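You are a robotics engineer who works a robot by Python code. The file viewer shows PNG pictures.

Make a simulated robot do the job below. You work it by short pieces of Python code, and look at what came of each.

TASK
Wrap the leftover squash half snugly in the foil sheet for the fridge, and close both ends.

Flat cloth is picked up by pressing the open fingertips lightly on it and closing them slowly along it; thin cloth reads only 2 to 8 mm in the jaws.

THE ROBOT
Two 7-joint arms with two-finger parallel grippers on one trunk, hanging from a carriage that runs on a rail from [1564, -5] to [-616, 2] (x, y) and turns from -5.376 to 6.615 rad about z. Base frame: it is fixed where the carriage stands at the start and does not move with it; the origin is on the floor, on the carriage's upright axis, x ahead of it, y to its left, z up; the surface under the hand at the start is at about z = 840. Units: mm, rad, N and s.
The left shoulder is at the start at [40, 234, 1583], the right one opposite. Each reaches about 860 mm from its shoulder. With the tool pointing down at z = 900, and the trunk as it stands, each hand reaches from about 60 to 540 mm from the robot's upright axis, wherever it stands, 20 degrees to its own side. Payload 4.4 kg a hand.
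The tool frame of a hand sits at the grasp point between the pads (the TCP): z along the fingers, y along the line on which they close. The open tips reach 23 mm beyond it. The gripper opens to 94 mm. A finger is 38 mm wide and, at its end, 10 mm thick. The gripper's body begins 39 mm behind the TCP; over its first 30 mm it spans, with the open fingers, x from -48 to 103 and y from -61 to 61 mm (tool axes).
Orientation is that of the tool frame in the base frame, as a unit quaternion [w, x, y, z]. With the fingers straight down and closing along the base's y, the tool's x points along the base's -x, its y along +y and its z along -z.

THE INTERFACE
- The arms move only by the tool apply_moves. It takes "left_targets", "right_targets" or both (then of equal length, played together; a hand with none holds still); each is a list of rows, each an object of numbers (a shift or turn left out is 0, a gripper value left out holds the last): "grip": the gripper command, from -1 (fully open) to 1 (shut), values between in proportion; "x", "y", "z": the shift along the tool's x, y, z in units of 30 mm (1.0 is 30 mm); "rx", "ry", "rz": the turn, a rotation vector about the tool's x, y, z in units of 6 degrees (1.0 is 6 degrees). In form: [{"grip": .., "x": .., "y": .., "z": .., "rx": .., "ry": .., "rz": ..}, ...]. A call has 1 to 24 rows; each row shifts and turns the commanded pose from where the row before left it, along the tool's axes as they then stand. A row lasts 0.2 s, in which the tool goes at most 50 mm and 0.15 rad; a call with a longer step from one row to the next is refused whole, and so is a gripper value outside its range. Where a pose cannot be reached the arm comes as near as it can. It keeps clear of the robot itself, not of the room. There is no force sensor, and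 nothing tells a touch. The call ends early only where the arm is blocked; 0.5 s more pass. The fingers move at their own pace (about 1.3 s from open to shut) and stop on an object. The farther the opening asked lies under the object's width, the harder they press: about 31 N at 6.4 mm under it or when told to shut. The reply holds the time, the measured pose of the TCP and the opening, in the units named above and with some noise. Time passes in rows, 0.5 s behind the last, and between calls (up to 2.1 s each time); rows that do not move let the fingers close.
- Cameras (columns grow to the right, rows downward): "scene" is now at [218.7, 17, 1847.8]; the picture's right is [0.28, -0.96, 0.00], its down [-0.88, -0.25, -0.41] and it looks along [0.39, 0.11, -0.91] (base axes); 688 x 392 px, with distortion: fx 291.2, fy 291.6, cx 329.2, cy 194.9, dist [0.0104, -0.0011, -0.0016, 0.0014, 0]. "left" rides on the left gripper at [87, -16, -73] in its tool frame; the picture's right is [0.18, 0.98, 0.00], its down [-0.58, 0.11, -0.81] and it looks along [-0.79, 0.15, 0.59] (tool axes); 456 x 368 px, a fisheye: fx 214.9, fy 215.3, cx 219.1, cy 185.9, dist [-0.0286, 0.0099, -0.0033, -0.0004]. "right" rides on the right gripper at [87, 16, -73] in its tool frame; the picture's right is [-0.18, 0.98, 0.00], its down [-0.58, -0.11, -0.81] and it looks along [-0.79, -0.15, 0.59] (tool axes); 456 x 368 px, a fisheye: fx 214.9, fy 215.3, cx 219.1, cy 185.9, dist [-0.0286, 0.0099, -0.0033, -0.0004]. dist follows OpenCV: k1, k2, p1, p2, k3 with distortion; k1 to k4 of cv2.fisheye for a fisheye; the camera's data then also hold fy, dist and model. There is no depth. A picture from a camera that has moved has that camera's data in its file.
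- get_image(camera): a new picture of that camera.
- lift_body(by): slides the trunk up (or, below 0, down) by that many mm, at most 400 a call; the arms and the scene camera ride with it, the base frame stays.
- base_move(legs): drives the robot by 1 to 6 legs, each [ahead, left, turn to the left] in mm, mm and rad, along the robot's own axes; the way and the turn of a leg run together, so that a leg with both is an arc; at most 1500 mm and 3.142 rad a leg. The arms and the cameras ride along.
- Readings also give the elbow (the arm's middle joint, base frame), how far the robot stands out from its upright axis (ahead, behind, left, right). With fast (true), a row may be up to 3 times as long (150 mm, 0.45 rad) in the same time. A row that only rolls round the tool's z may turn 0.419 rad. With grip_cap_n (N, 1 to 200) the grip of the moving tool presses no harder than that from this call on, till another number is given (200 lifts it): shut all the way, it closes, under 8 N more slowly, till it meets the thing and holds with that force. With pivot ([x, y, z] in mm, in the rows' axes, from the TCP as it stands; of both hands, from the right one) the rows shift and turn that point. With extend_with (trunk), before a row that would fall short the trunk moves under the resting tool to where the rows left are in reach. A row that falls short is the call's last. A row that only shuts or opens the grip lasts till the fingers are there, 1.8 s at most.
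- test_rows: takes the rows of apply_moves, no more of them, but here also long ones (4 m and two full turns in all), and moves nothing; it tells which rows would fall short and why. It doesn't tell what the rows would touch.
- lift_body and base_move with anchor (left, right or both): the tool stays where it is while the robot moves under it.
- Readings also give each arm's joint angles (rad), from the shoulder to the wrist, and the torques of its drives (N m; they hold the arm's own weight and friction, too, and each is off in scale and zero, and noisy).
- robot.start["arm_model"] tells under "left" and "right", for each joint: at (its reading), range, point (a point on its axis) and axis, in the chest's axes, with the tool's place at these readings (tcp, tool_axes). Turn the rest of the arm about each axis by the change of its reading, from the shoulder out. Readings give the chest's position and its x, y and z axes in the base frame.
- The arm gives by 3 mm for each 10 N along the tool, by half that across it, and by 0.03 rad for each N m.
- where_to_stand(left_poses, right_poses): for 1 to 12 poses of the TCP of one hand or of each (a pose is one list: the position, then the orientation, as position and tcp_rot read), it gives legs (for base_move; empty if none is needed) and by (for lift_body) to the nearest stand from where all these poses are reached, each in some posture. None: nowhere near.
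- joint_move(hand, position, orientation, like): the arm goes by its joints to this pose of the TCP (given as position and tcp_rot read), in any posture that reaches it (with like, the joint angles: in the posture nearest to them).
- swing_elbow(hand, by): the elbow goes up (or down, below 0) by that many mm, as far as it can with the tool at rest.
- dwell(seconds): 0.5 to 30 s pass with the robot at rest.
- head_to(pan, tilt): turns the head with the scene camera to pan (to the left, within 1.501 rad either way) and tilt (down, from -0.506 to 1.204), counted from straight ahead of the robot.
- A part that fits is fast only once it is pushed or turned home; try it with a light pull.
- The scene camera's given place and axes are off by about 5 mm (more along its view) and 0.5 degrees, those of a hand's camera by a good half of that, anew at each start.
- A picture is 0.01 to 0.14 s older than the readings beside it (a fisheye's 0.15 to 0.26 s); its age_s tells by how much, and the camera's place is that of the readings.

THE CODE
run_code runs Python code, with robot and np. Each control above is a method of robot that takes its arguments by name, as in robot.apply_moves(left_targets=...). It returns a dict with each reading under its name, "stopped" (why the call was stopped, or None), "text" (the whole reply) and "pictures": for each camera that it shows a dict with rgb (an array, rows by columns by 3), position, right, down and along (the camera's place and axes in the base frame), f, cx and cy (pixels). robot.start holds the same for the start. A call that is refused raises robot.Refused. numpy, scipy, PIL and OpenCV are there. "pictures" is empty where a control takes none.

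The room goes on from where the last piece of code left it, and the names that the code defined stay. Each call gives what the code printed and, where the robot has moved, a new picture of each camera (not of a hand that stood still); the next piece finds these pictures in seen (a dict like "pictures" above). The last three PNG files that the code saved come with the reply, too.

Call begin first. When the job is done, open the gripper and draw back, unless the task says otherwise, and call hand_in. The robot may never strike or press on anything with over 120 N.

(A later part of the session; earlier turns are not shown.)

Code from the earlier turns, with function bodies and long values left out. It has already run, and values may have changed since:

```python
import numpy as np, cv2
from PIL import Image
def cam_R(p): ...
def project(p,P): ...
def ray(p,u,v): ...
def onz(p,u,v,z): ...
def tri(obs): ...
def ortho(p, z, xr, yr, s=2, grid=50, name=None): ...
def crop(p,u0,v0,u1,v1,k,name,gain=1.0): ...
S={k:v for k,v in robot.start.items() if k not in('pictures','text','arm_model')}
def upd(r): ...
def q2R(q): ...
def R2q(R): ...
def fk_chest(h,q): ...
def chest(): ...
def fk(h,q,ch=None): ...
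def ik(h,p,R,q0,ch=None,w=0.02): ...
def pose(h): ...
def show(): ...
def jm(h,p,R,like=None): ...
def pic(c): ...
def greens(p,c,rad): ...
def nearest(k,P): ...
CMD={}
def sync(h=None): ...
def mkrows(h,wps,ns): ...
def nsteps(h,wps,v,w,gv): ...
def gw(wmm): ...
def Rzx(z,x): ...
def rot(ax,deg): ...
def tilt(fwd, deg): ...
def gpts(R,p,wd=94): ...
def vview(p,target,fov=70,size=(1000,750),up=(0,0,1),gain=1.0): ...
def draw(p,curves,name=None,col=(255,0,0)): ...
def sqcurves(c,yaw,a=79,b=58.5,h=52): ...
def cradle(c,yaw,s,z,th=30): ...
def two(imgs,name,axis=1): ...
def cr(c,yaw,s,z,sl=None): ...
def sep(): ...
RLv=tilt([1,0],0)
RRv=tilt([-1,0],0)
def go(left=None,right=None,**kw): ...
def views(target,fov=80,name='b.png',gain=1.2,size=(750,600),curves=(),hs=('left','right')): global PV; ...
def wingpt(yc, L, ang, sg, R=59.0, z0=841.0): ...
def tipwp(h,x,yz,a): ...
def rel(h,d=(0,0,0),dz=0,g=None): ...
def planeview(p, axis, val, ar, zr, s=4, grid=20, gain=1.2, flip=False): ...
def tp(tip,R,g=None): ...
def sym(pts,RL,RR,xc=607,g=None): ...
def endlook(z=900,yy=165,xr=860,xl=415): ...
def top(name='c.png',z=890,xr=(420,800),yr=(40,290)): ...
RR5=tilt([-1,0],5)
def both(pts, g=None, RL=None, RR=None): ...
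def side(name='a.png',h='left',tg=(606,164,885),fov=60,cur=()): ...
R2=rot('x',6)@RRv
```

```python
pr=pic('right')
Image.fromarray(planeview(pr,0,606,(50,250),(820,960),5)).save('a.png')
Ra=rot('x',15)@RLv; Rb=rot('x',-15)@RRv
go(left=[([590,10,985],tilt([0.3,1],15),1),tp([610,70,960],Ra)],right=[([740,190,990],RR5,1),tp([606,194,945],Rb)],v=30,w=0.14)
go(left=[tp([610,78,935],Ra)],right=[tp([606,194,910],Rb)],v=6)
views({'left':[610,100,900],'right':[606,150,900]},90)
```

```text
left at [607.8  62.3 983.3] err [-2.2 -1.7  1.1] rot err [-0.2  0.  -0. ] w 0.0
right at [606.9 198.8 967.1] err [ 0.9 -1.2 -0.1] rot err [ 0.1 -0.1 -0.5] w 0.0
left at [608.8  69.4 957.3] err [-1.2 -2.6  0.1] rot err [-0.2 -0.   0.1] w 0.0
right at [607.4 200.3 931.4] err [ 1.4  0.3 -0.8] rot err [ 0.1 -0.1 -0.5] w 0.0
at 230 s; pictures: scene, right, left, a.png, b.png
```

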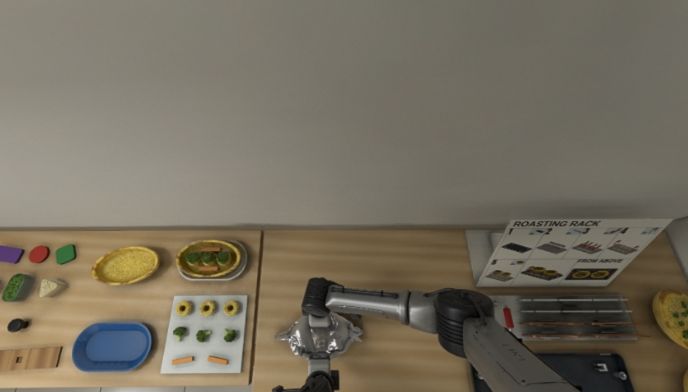

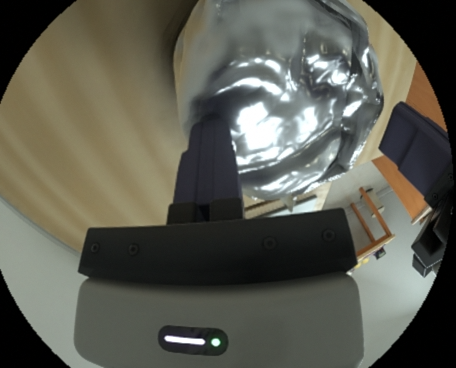

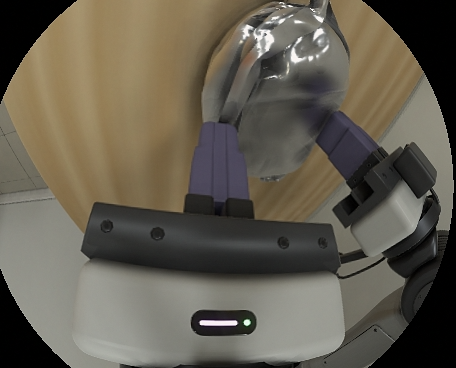

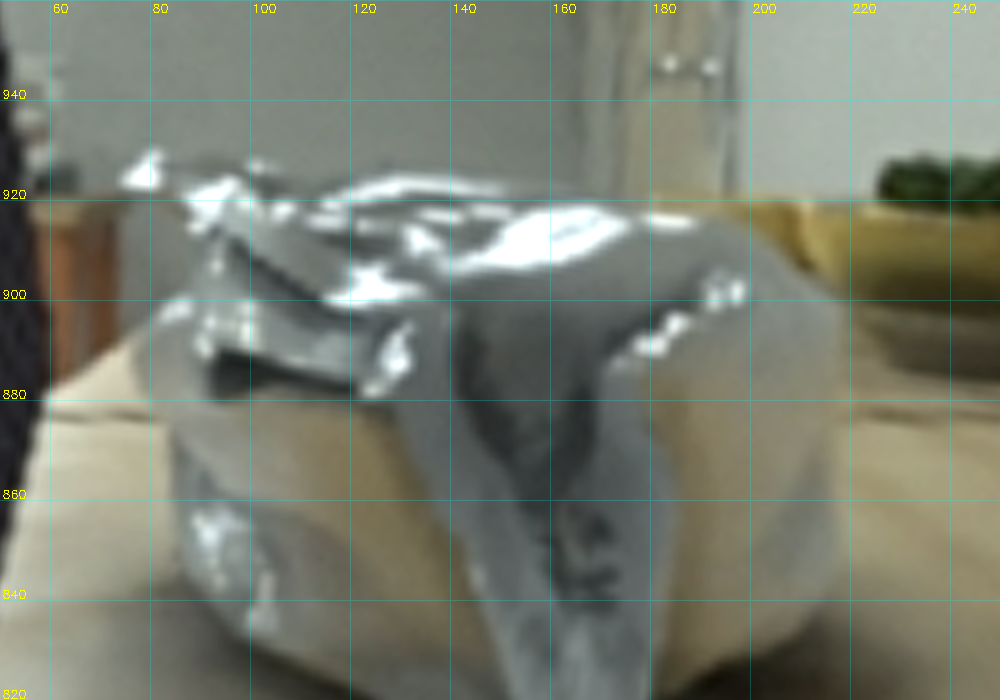

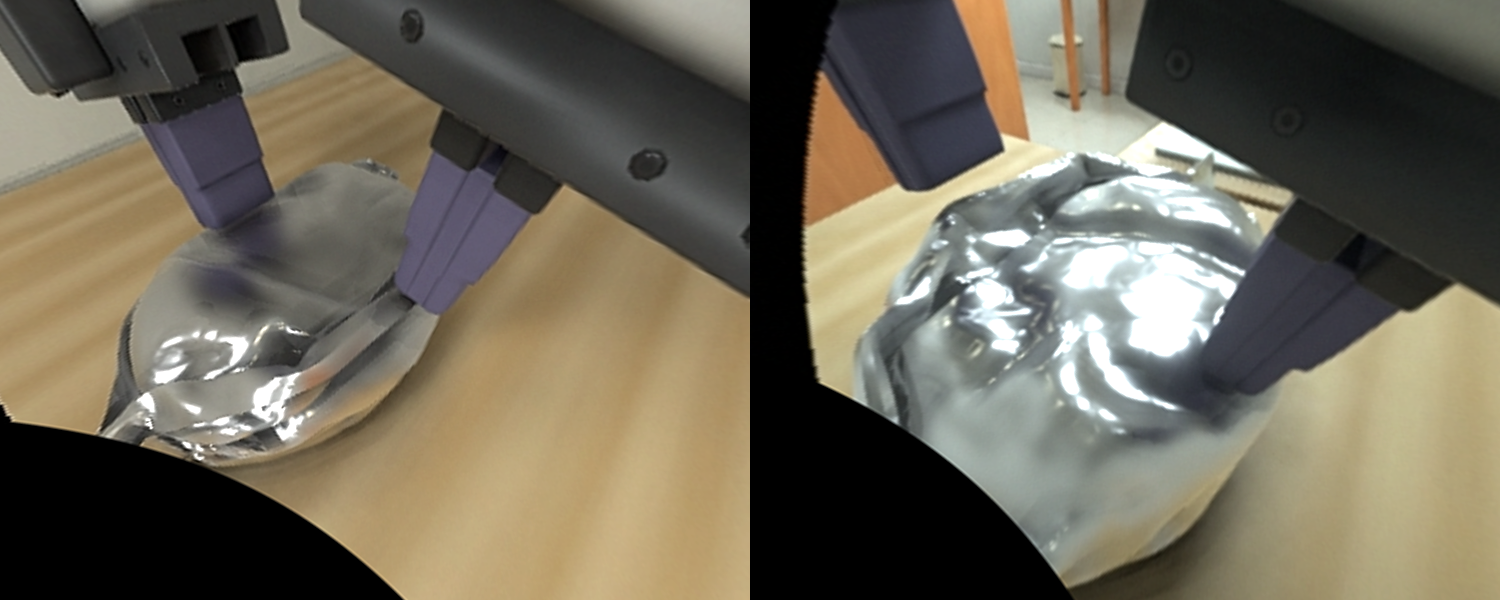

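```python
go(left=[tp([610,90,932],Ra),tp([610,90,906],Ra)],right=[tp([606,195,906],Rb)]*2,v=4)
views({'left':[610,100,900],'right':[606,150,900]},90,name='a.png')
go(left=[tp([610,78,902],Ra),tp([610,75,880],Ra),tp([610,82,874],Ra)],v=4)
views({'left':[610,100,900],'right':[606,150,900]},90)
top('c.png',z=900)
```

```text
left at [606.7  80.8 927.1] err [-3.3 -3.2 -1.1] rot err [-0.2 -0.   0.1] w 0.0
right at [607.1 201.4 928.7] err [1.1 0.4 0.5] rot err [-0.1 -0.1 -0.5] w 0.0
left at [609.5  71.9 896.2] err [-0.5 -4.1 -0. ] rot err [-0.2 -0.   0.1] w 0.0
at 236 s; pictures: scene, right, left, a.png, b.png, c.png
```

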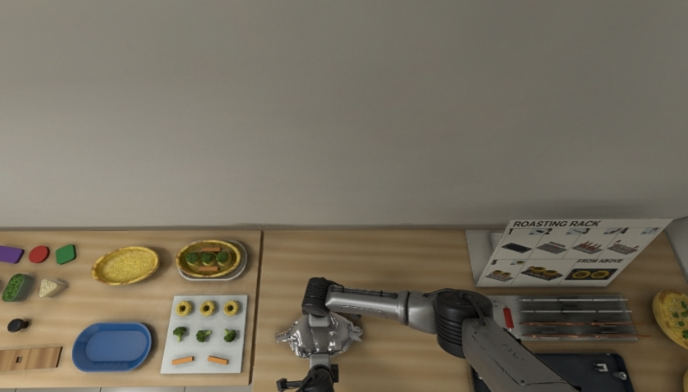

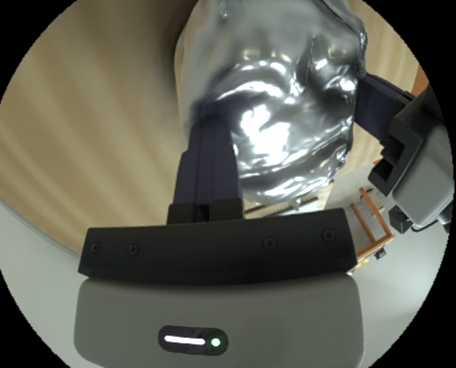

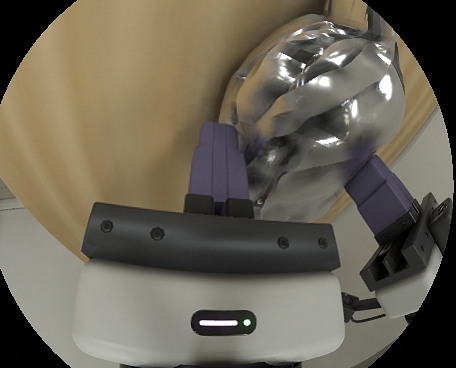

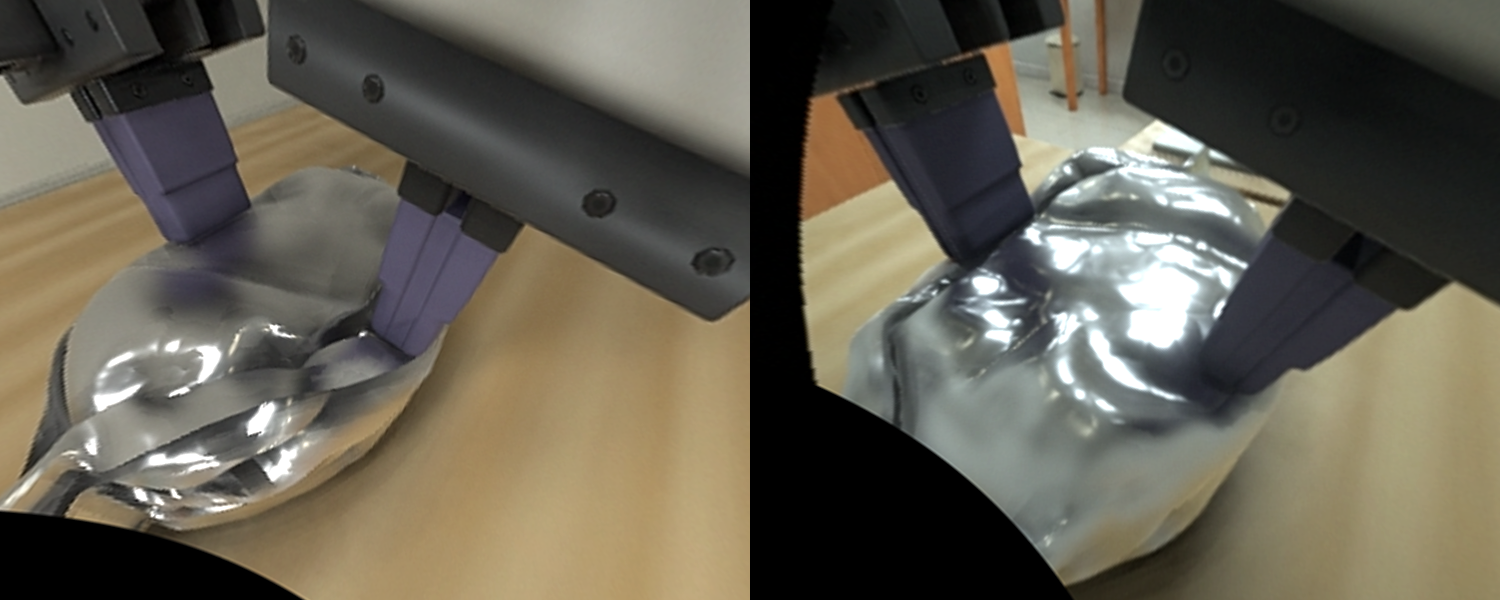

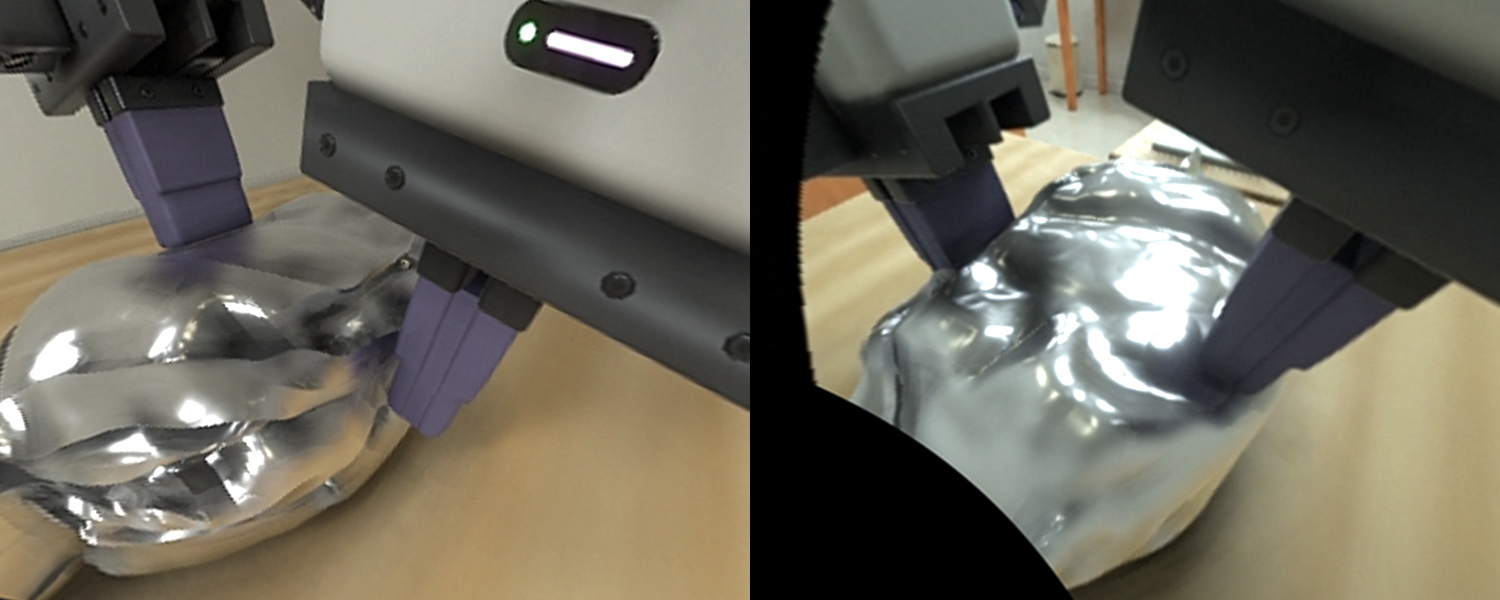

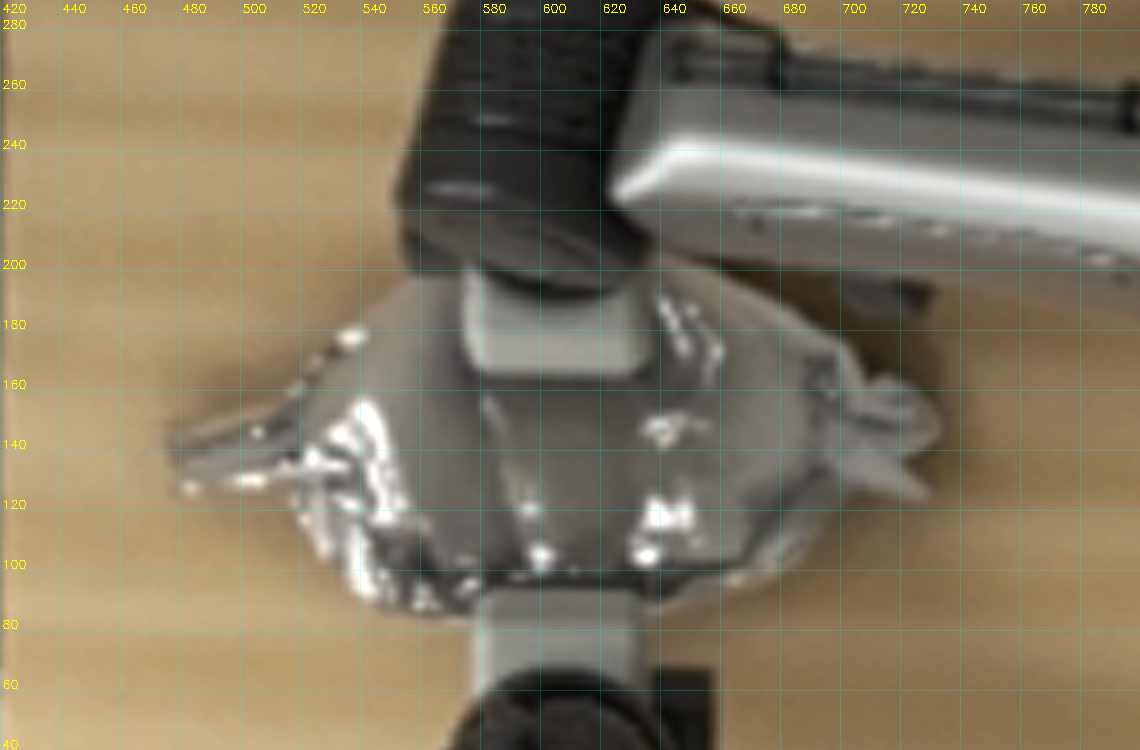

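```python
C=np.array([607.,148.]); YW=2
def rim(psi):
    u=np.array([np.cos(np.radians(psi-YW)),np.sin(np.radians(psi-YW))]); P=np.array([80**2*u[0],60**2*u[1]])/np.hypot(80*u[0],60*u[1])
    Rz=rot('z',YW)[:2,:2]; return C+Rz@P, Rz@u
def padR(h,psi,th):
    return rot('z',psi+90)@rot('x',th)@RLv if h=='left' else rot('z',psi-90)@rot('x',-th)@RRv
def pad(h,psi,dr,z,th,g=None):
    P,u=rim(psi); q=P+u*dr; return tp([q[0],q[1],z],padR(h,psi,th),g)
def seam(delta):
    pl,pr=-90+delta,90+delta
    go(left=[pad('left',pl,5,945,15)],right=[pad('right',pr,-13,935,15)],v=20,w=0.14,quiet=True)
    go(left=[pad('left',pl,-6,925,15),pad('left',pl,-6,906,15)],right=[pad('right',pr,-13,912,15),pad('right',pr,-13,905,15)],v=5)
    go(left=[pad('left',pl,10,902,15),pad('left',pl,13,882,15),pad('left',pl,6,876,15)],v=5)
    views({'left':[607,120,900],'right':[606,150,900]},90,name='a.png' if delta<0 else 'b.png')
    go(left=[pad('left',pl,22,880,15),pad('left',pl,22,945,15)],right=[pad('right',pr,-13,910,15),pad('right',pr,-13,940,15)],v=14,quiet=True)
go(left=[tp([610,66,878],Ra),tp([610,66,945],Ra)],right=[tp([606,195,910],Rb),tp([606,195,940],Rb)],v=14)
seam(-28)
seam(28)
top('c.png',z=900); show()
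```

```text
left at [608.2  57.3 966.6] err [-1.8 -2.7 -0.6] rot err [-0.2 -0.1  0.1] w 0.0
right at [608.2 200.4 960.8] err [ 2.2 -0.6 -1.4] rot err [ 0.1 -0.1 -0.5] w 0.0
left at [557.5  96.2 928.6] err [-2.4 -2.6  0.4] rot err [0.2 0.1 0. ] w 0.0
right at [653.  190.6 927. ] err [ 2.2 -0.4 -0.2] rot err [ 0.1 -0.  -0.2] w 0.0
left at [551.6  84.9 897.4] err [-2.7 -3.3 -0.8] rot err [0.1 0.3 0. ] w 0.0
left at [649.8  96.2 928.8] err [-2.5 -3.1  0.6] rot err [-0.   0.2 -0.1] w 0.0
right at [566.9 190.3 928.6] err [ 1.9 -0.2  1.4] rot err [0.2 0.1 0. ] w 0.0
left at [657.6  85.6 899.9] err [-0.4 -3.1  1.7] rot err [-0.1  0.2 -0.1] w 0.0
left [664.1  71.7 967.3] z [-0.12  0.23 -0.97] y [-0.45  0.85  0.26] x [-0.88 -0.47  0.  ] w 0.0 
   q [-0.497, 0.005, -0.915, 1.578, -0.675, -1.269, -0.01] elb [425.0, -121.0, 1244.0]
right [567.9 189.3 961.4] z [ 0.12 -0.23 -0.97] y [ 0.45 -0.85  0.26] x [ 0.88  0.47 -0.  ] w 0.0 
   q [0.52, -0.002, -1.778, 1.281, 0.78, -1.347, -0.539] elb [843.2, 216.1, 1254.9]
t 254.0 base [637.9, -3.7, 1.551] out [295.0, 206.0, 305.0, 295.0] chest [637.1, -1.3, 1582.5]
at 254 s; pictures: scene, right, left, a.png, b.png, c.png
```

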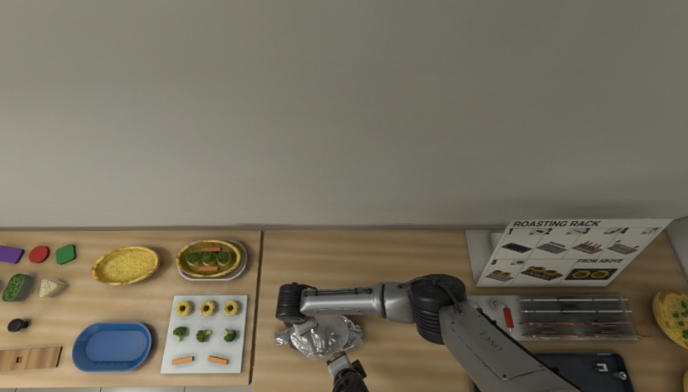

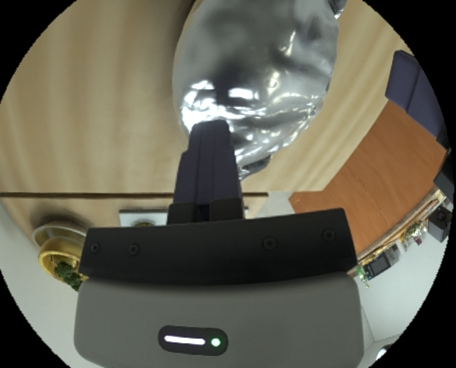

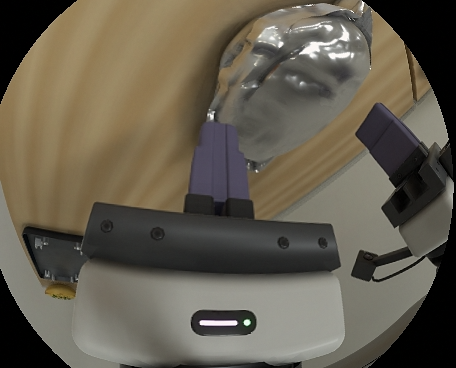

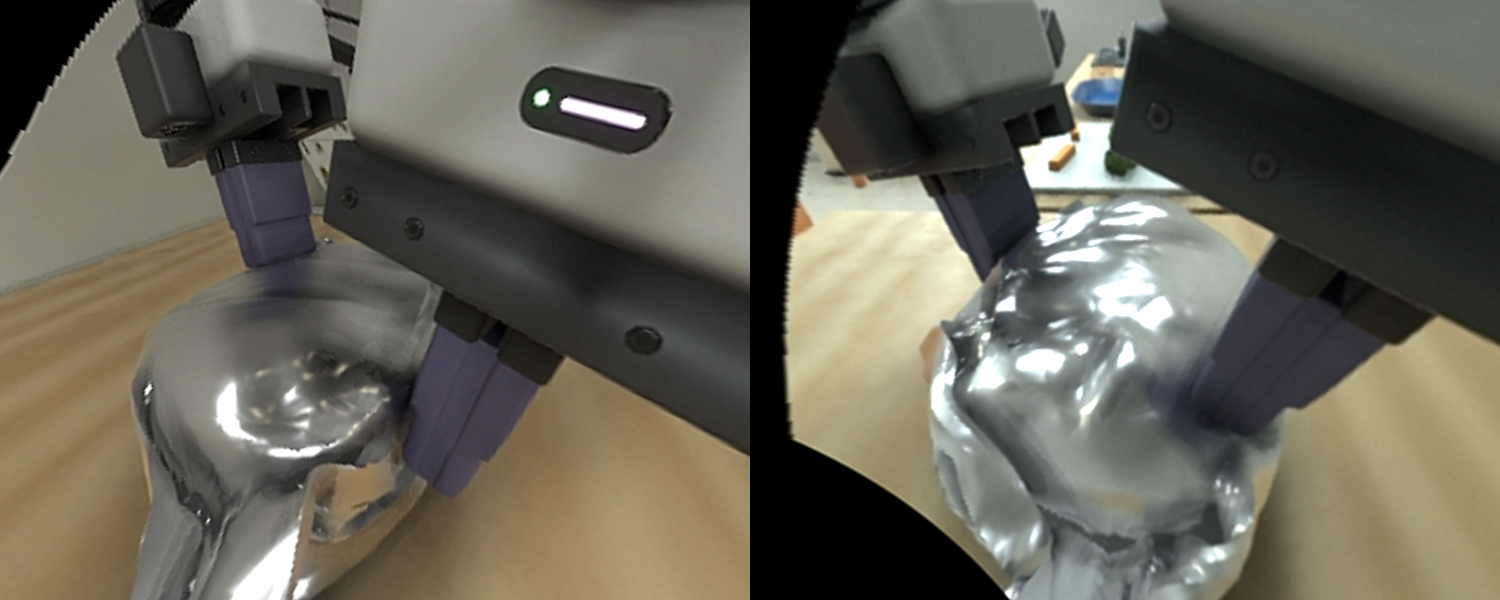

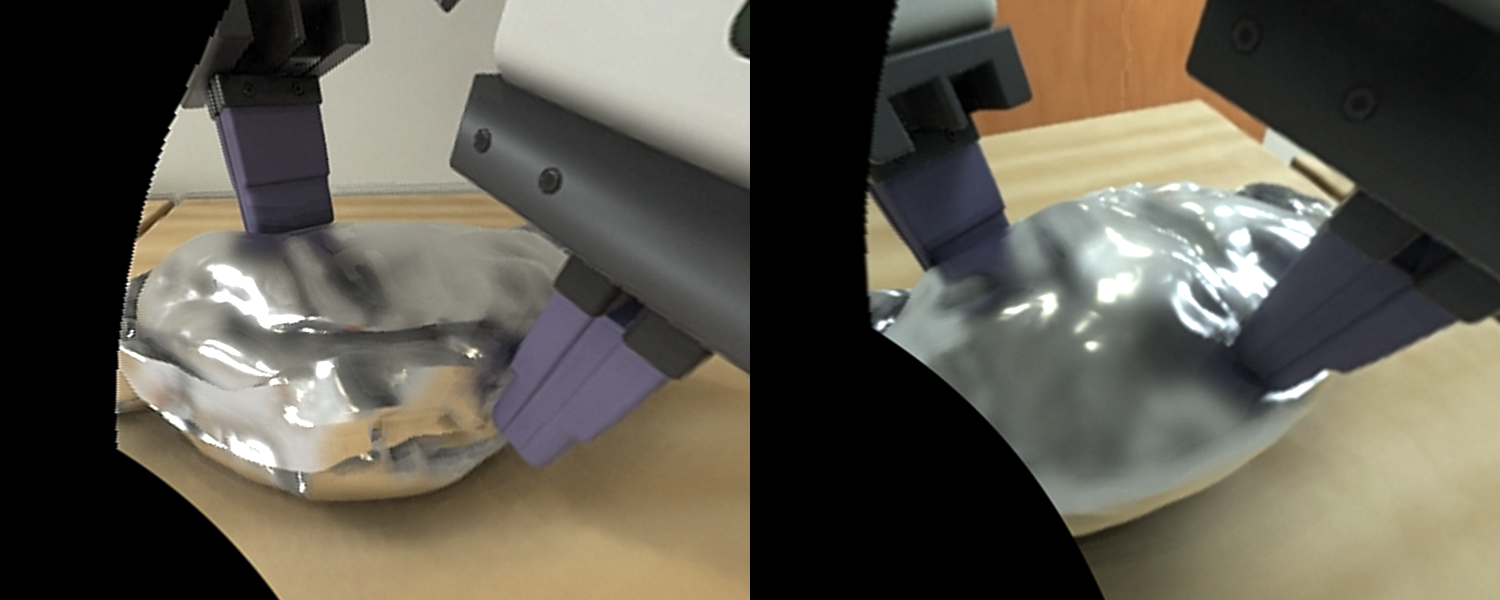

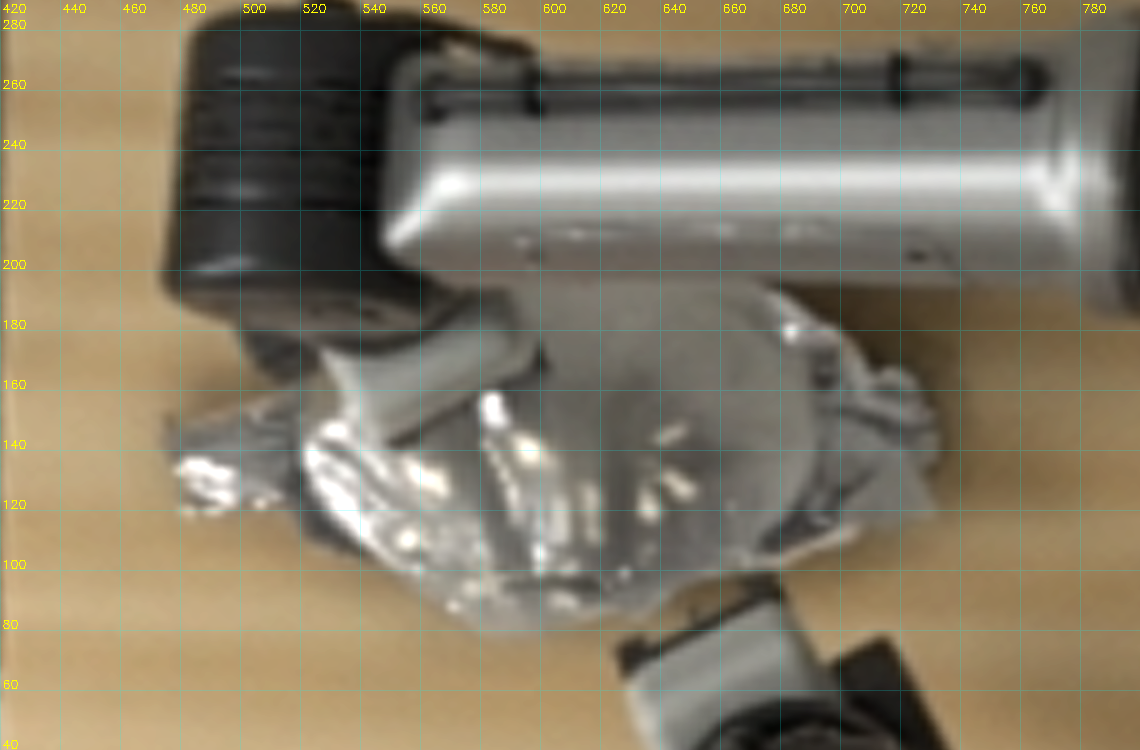

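```python
BIAS={'left':np.array([2,2.5,0]),'right':np.array([-1.5,0,0])}
def tuck(h,psi,extra,z=851,th=42,g=None):
    P,u=rim(psi); hh=(P-C)@u; lat=(P-C)-hh*u; t=np.radians(th)
    H=np.hypot(hh*np.cos(t),57*np.sin(t)); r=(H+13-(897-851)*np.sin(t))/np.cos(t)
    q=C+lat*0.8+u*(r+extra); return tp(np.array([q[0],q[1],z])+BIAS[h],padR(h,psi,th),g)
def dotuck(delta,name,ex=0,th=42):
    pl,pr=-90+delta,90+delta
    A=lambda e,z:(tuck('left',pl,e,z,th),tuck('right',pr,e,z,th))
    seq=[A(40,900),A(32,852)]
    r=go(left=[a for a,b in seq],right=[b for a,b in seq],test=True)
    if 'every row' not in r['text']: return
    go(left=[a for a,b in seq],right=[b for a,b in seq],v=18,w=0.12,quiet=True)
    seq=[A(12,851),A(ex,851)]
    go(left=[a for a,b in seq],right=[b for a,b in seq],v=4)
    views([C[0],C[1],870],100,name=name)
    print(S['stands out'],S['left_elbow'],S['right_elbow'])
    seq=[A(36,856),A(42,900)]
    go(left=[a for a,b in seq],right=[b for a,b in seq],v=18,quiet=True)
go(left=[pad('left',-62,35,945,25)],right=[pad('right',118,35,945,25)],v=20,quiet=True)
dotuck(28,'a.png')
dotuck(0,'b.png')
top('c.png',z=890)
```

```text
right hand would fall short: row 1, 2 (row 1: the arm would meet the robot's body; short by 35.0 mm and 0.209 rad; the last pose is in reach with the trunk moved by -200.0 mm; with extend_with the robot looks for a place from which the rows are in reach)
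right hand would fall short: row 2 (row 2: the arm would meet the robot's body; short by 39.0 mm and 0.0 rad; the last pose is in reach with the trunk moved by -100.0 mm; with extend_with the robot looks for a place from which the rows are in reach)
at 255 s; pictures: scene, right, left, c.png
```

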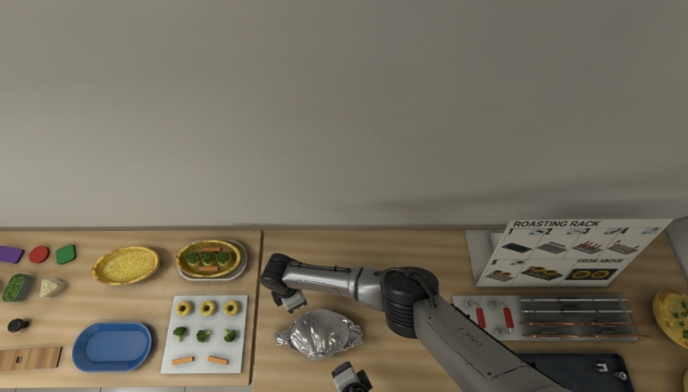

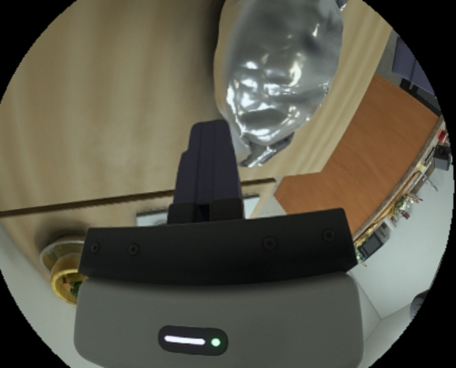

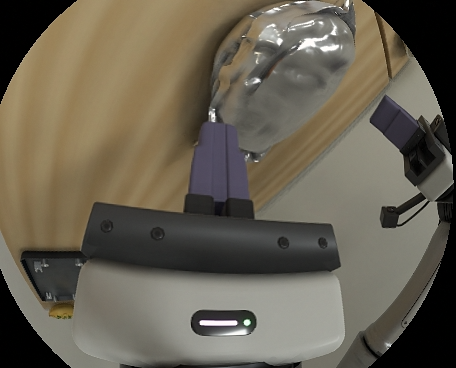

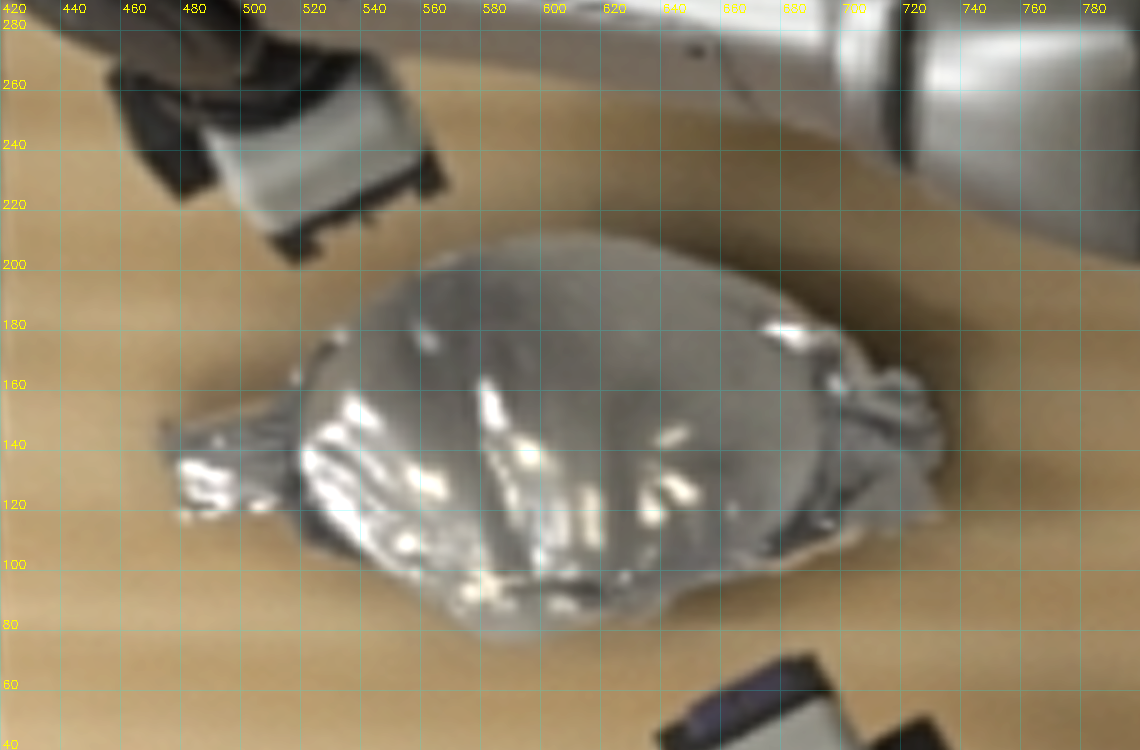

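```python
def padR(h,psi,th):
    Rv=RLv if h=='left' else RRv
    return rot('z',psi+90)@rot('x',th)@Rv if np.sin(np.radians(psi))<0 else rot('z',psi-90)@rot('x',-th)@Rv
go(left=[pad('left',-90,35,945,25)],right=[pad('right',90,35,945,25)],v=20,quiet=True)
r=upd(robot.lift_body(by=-100,anchor='both')); show()
print({h:(pose(h)[0]-CMD[h][0]).round(1) for h in CMD})
sync()
def dotuck(pl,pr,name,ex=0,th=42):
    A=lambda e,z:(tuck('left',pl,e,z,th),tuck('right',pr,e,z,th))
    seq=[A(40,900),A(32,852),A(ex,851)]
    r=go(left=[a for a,b in seq],right=[b for a,b in seq],test=True)
    if 'every row' not in r['text']: return False
    seq=seq[:2]
    go(left=[a for a,b in seq],right=[b for a,b in seq],v=18,w=0.12)
    seq=[A(12,851),A(ex,851)]
    go(left=[a for a,b in seq],right=[b for a,b in seq],v=4)
    views([C[0],C[1],870],100,name=name)
    print(S['stands out'],S['left_elbow'],S['right_elbow'])
    seq=[A(36,856),A(42,900)]
    go(left=[a for a,b in seq],right=[b for a,b in seq],v=18,quiet=True); return True
dotuck(-90,90,'a.png')
top('c.png',z=890)
```

```text
left [604.   40.5 966.4] z [-0.    0.42 -0.91] y [-0.    0.91  0.42] x [-1. -0.  0.] w 0.0 
   q [-0.567, 0.333, -1.129, 2.016, -0.791, -1.33, -0.325] elb [304.5, -140.4, 1172.3]
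right [610.7 250.9 968.1] z [ 0.   -0.42 -0.91] y [-0.01 -0.91  0.42] x [ 1.   -0.    0.01] w 0.0 
   q [0.611, 0.204, -1.522, 1.585, 1.051, -1.529, -0.202] elb [918.5, 248.8, 1179.7]
t 258.4 base [637.9, -3.7, 1.551] out [378.0, 222.0, 401.0, 341.0] chest [637.4, -2.2, 1485.5]
{'left': array([-1.4, -2.8,  0.6]), 'right': array([ 2.1, -1.8,  2.3])}
every row is in reach
left at [608.1  48.7 869.7] err [0.4 0.6 0.6] rot err [-0.1  0.  -0.1] w 0.0
right at [605.8 250.8 867.5] err [-1.   0.4 -1.6] rot err [-0.2  0.3  0.1] w 0.0
left at [606.5  80.5 867.1] err [-1.2  0.4 -1. ] rot err [-0.3  0.  -0.1] w 0.0
right at [606.4 219.7 866.9] err [-0.4  1.3 -1.2] rot err [-0.1  0.3  0.1] w 0.0
[395.0, 179.0, 383.0, 299.0] [327.5, -98.5, 1144.1] [861.8, 212.5, 1153.3]
at 264 s; pictures: scene, right, left, a.png, c.png
```

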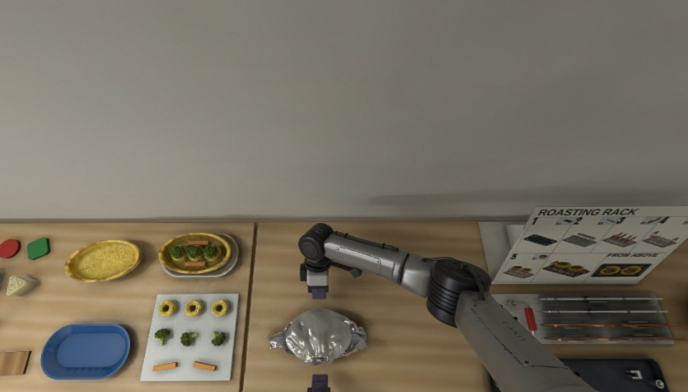

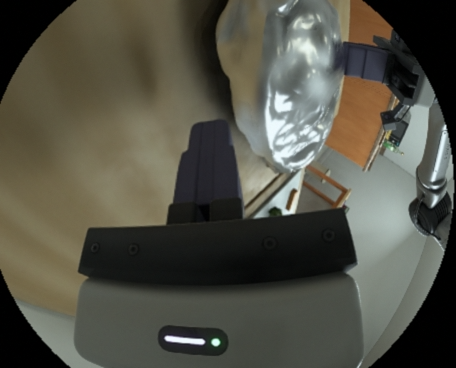

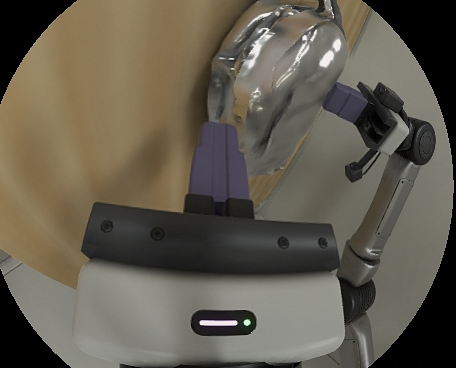

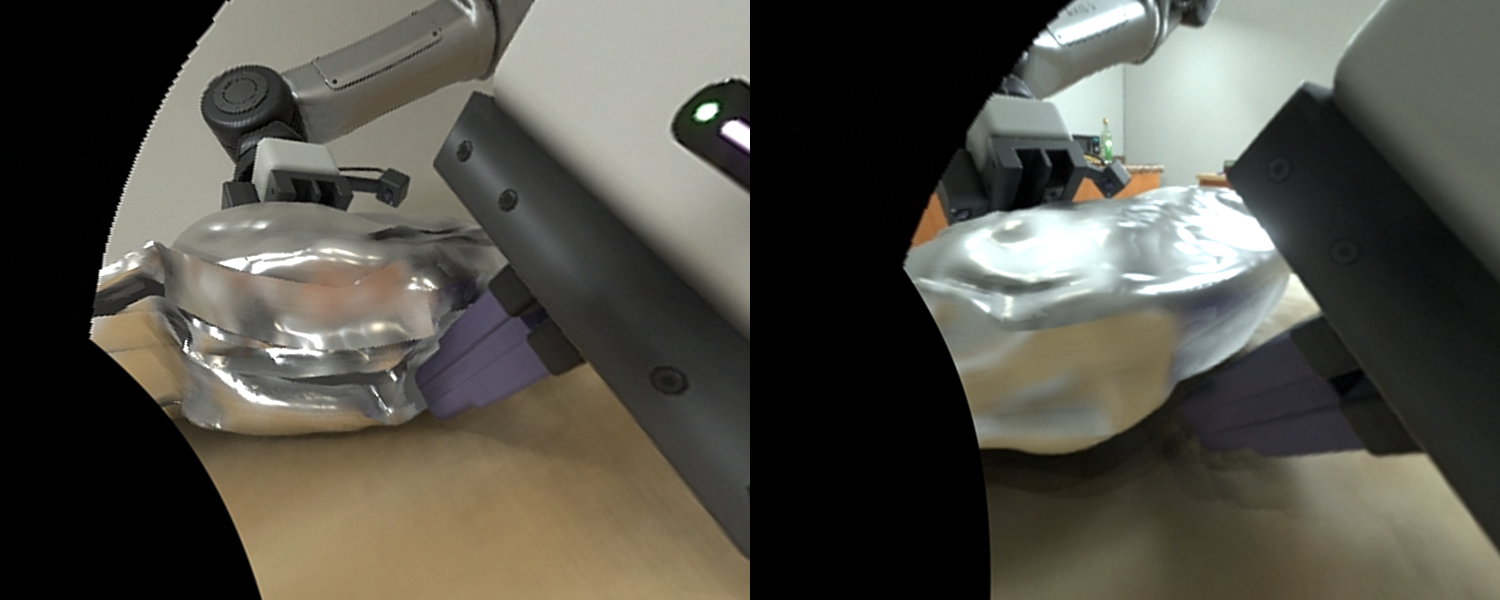

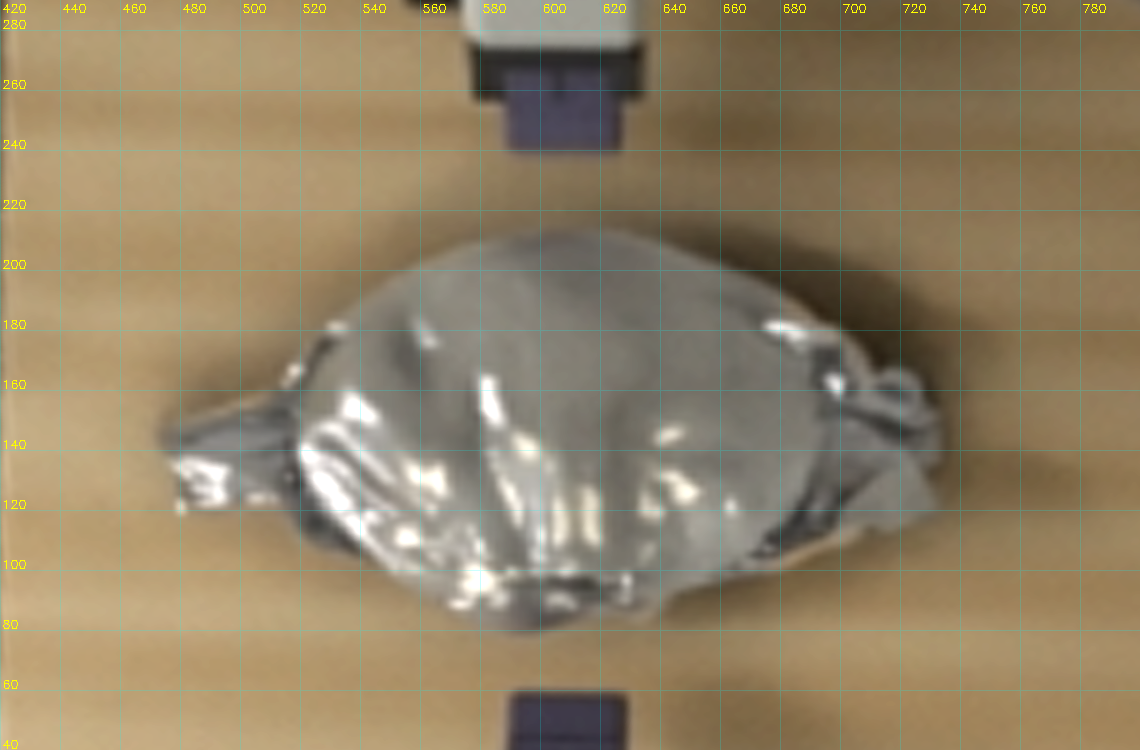

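```python
BIAS={'left':np.zeros(3),'right':np.zeros(3)}
dotuck(-115,65,'a.png',ex=-2)
dotuck(-138,42,'b.png',ex=-2)
top('c.png',z=890)
```

```text
every row is in reach
left at [549.4  59.6 868.2] err [-0.1  1.7 -0.9] rot err [0.1 0.2 0.1] w 0.0
right at [664.3 238.4 869.1] err [-0.2  0.3  0. ] rot err [-0.1  0.1  0.1] w 0.0
left at [562.4  89.2 866.2] err [-1.5  0.5 -1.9] rot err [-0.2  0.3  0.1] w 0.0
right at [649.7 208.2 865.7] err [-0.4  0.9 -2.4] rot err [0.  0.1 0.1] w 0.0
[377.0, 134.0, 469.0, 385.0] [248.7, -59.2, 1159.2] [948.1, 171.8, 1140.6]
every row is in reach
left at [514.3  86.8 868. ] err [ 0.9  2.6 -1.1] rot err [ 0.2  0.  -0. ] w 0.0
right at [699.4 210.5 868.6] err [-1.2 -1.3 -0.5] rot err [-0.   0.5  0.5] w 0.0
left at [537.8 108.2 868.5] err [-0.9  1.2  0.4] rot err [0.  0.2 0. ] w 0.0
right at [677.6 189.4 867.3] err [ 2.3  0.4 -0.8] rot err [0.2 0.4 0.4] w 0.0
[330.0, 94.0, 520.0, 447.0] [193.9, -1.4, 1176.8] [1004.6, 115.1, 1144.9]
at 276 s; pictures: scene, right, left, a.png, b.png, c.png
```

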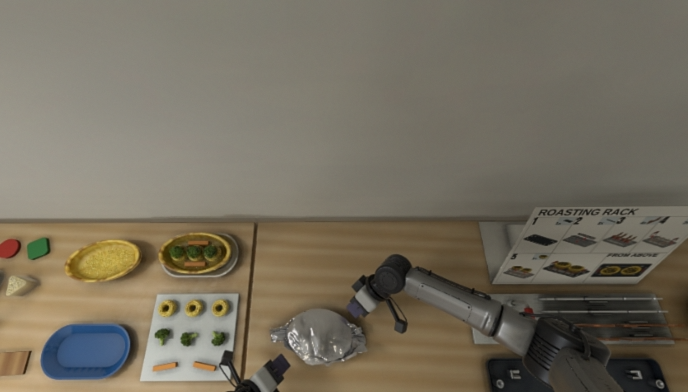

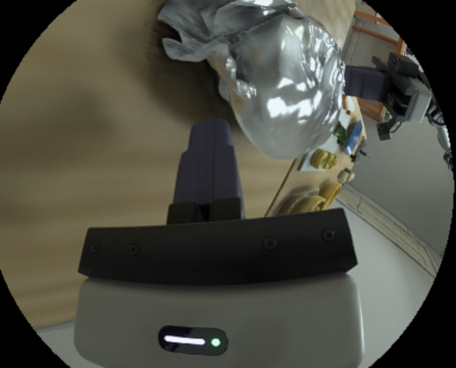

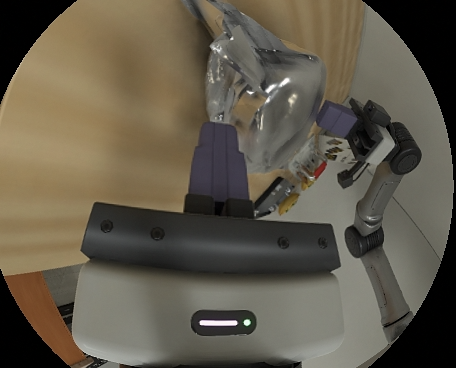

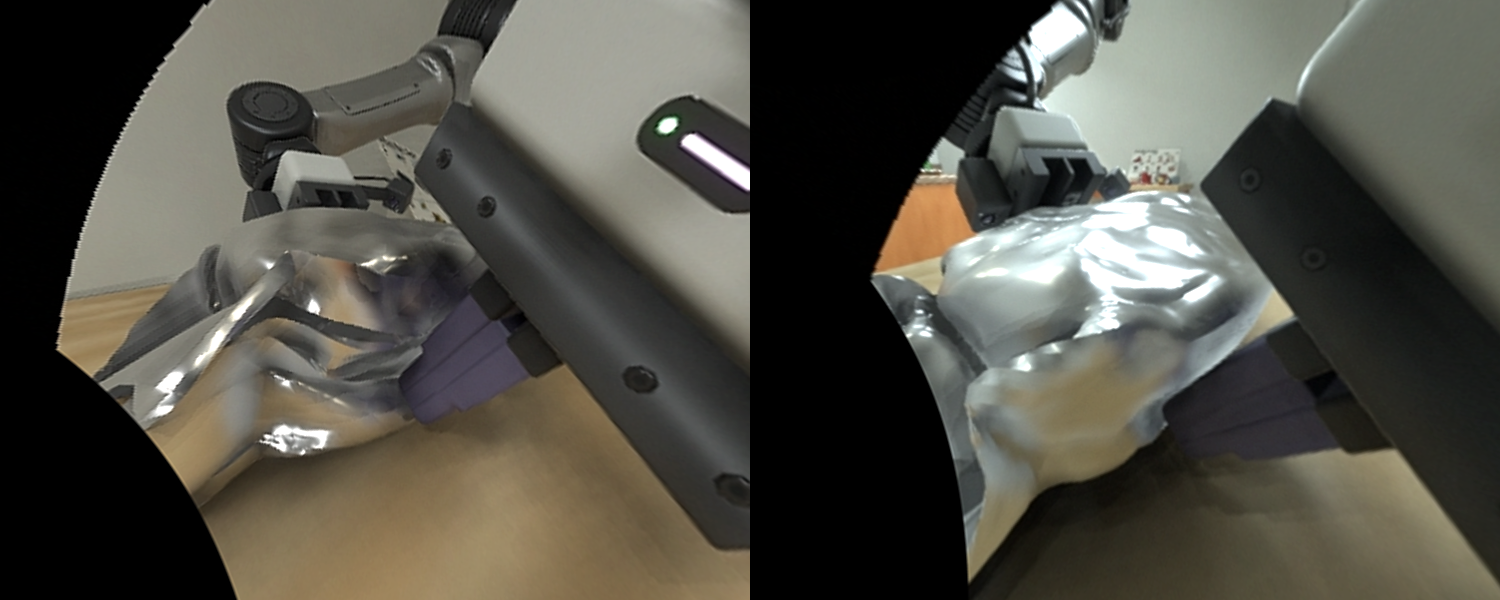

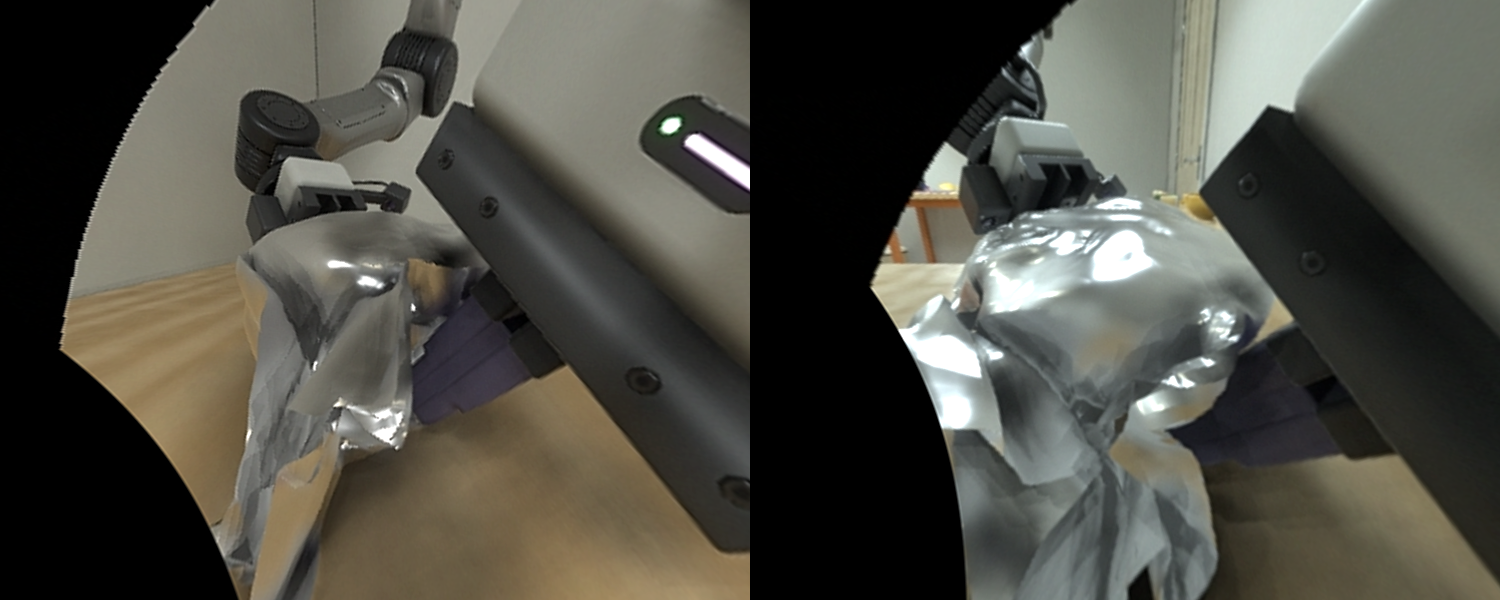

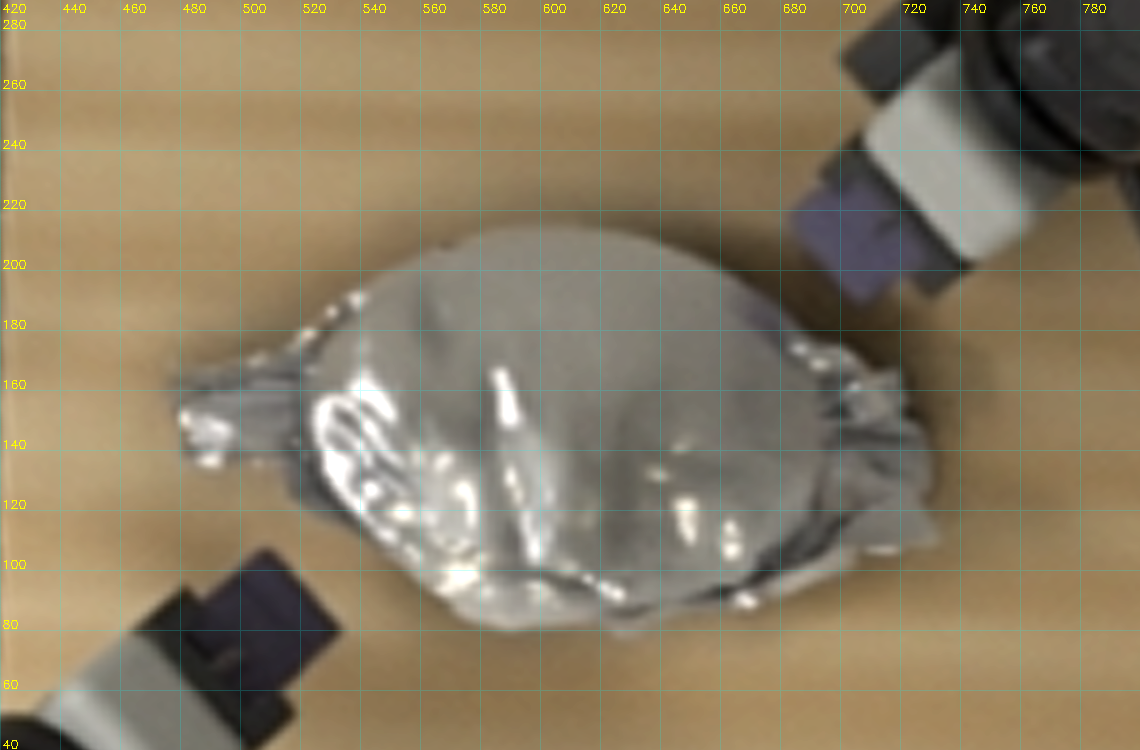

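```python
C=np.array([608.,149.]); YW=-3
go(left=[tp([495,90,950],padR('left',-138,25)),tp([480,160,965],RLv),pad('left',115,45,945,25)],
   right=[tp([720,215,950],padR('right',42,25)),tp([735,140,965],RRv),pad('right',-65,45,945,25)],v=30,w=0.14)
show()
dotuck(112,-68,'a.png',ex=-2)
dotuck(136,-44,'b.png',ex=-2)
top('c.png',z=890)
```

```text
left at [541.4 251.6 966.5] err [0.2 1.7 0.7] rot err [ 0.1  0.1 -0.2] w 0.0
right at [673.   49.  964.1] err [-1.8  0.9 -1.7] rot err [-0.1  0.3  0. ] w 0.0
left [541.4 251.6 966.5] z [ 0.18 -0.38 -0.91] y [-0.38  0.82 -0.42] x [-0.91 -0.42  0.  ] w 0.0 
   q [0.101, 0.438, -0.843, 1.852, 0.789, -1.684, -0.218] elb [265.6, 100.3, 1137.1]
right [673.   49.  964.1] z [-0.18  0.38 -0.91] y [ 0.38 -0.82 -0.42] x [ 0.91  0.42 -0.01] w 0.0 
   q [0.288, 0.421, -2.053, 2.075, -0.367, -1.564, -0.016] elb [1001.9, 116.1, 1142.2]
t 279.3 base [637.9, -3.7, 1.551] out [379.0, 94.0, 450.0, 436.0] chest [637.1, -1.4, 1482.1]
every row is in reach
left at [555.6 246.3 868.1] err [-0.4  4.5 -1. ] rot err [ 0.1 -0.1 -0.1] w 0.0
right at [658.7  56.4 867.8] err [-1.3  0.2 -1.3] rot err [-0.3  0.2 -0.2] w 0.0
left at [569.7 215.2 866.8] err [ 0.9  4.9 -1.3] rot err [ 0.2  0.1 -0.2] w 0.0
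right at [646.8  86.6 867.3] err [-0.4 -1.1 -0.8] rot err [-0.4  0.2 -0.2] w 0.0
[380.0, 94.0, 402.0, 397.0] [321.7, 102.8, 1124.8] [957.1, 107.5, 1126.5]
every row is in reach
left at [520.7 219.2 867.9] err [ 3.9  3.5 -1.2] rot err [ 0.2  0.1 -0.1] w 0.0
right at [698.9  81.5 868.3] err [-0.3 -0.8 -0.8] rot err [-0.1  0.3  0.1] w 0.0
left at [540.4 195.9 868.2] err [-0.8  3.8  0.1] rot err [ 0.3  0.2 -0.1] w 0.0
right at [673.8 107.  866. ] err [-1.   1.1 -2.1] rot err [-0.3  0.2  0.2] w 0.0
[330.0, 94.0, 438.0, 451.0] [282.1, 38.7, 1125.8] [1008.7, 145.4, 1150.8]
at 291 s; pictures: scene, right, left, a.png, b.png, c.png
```

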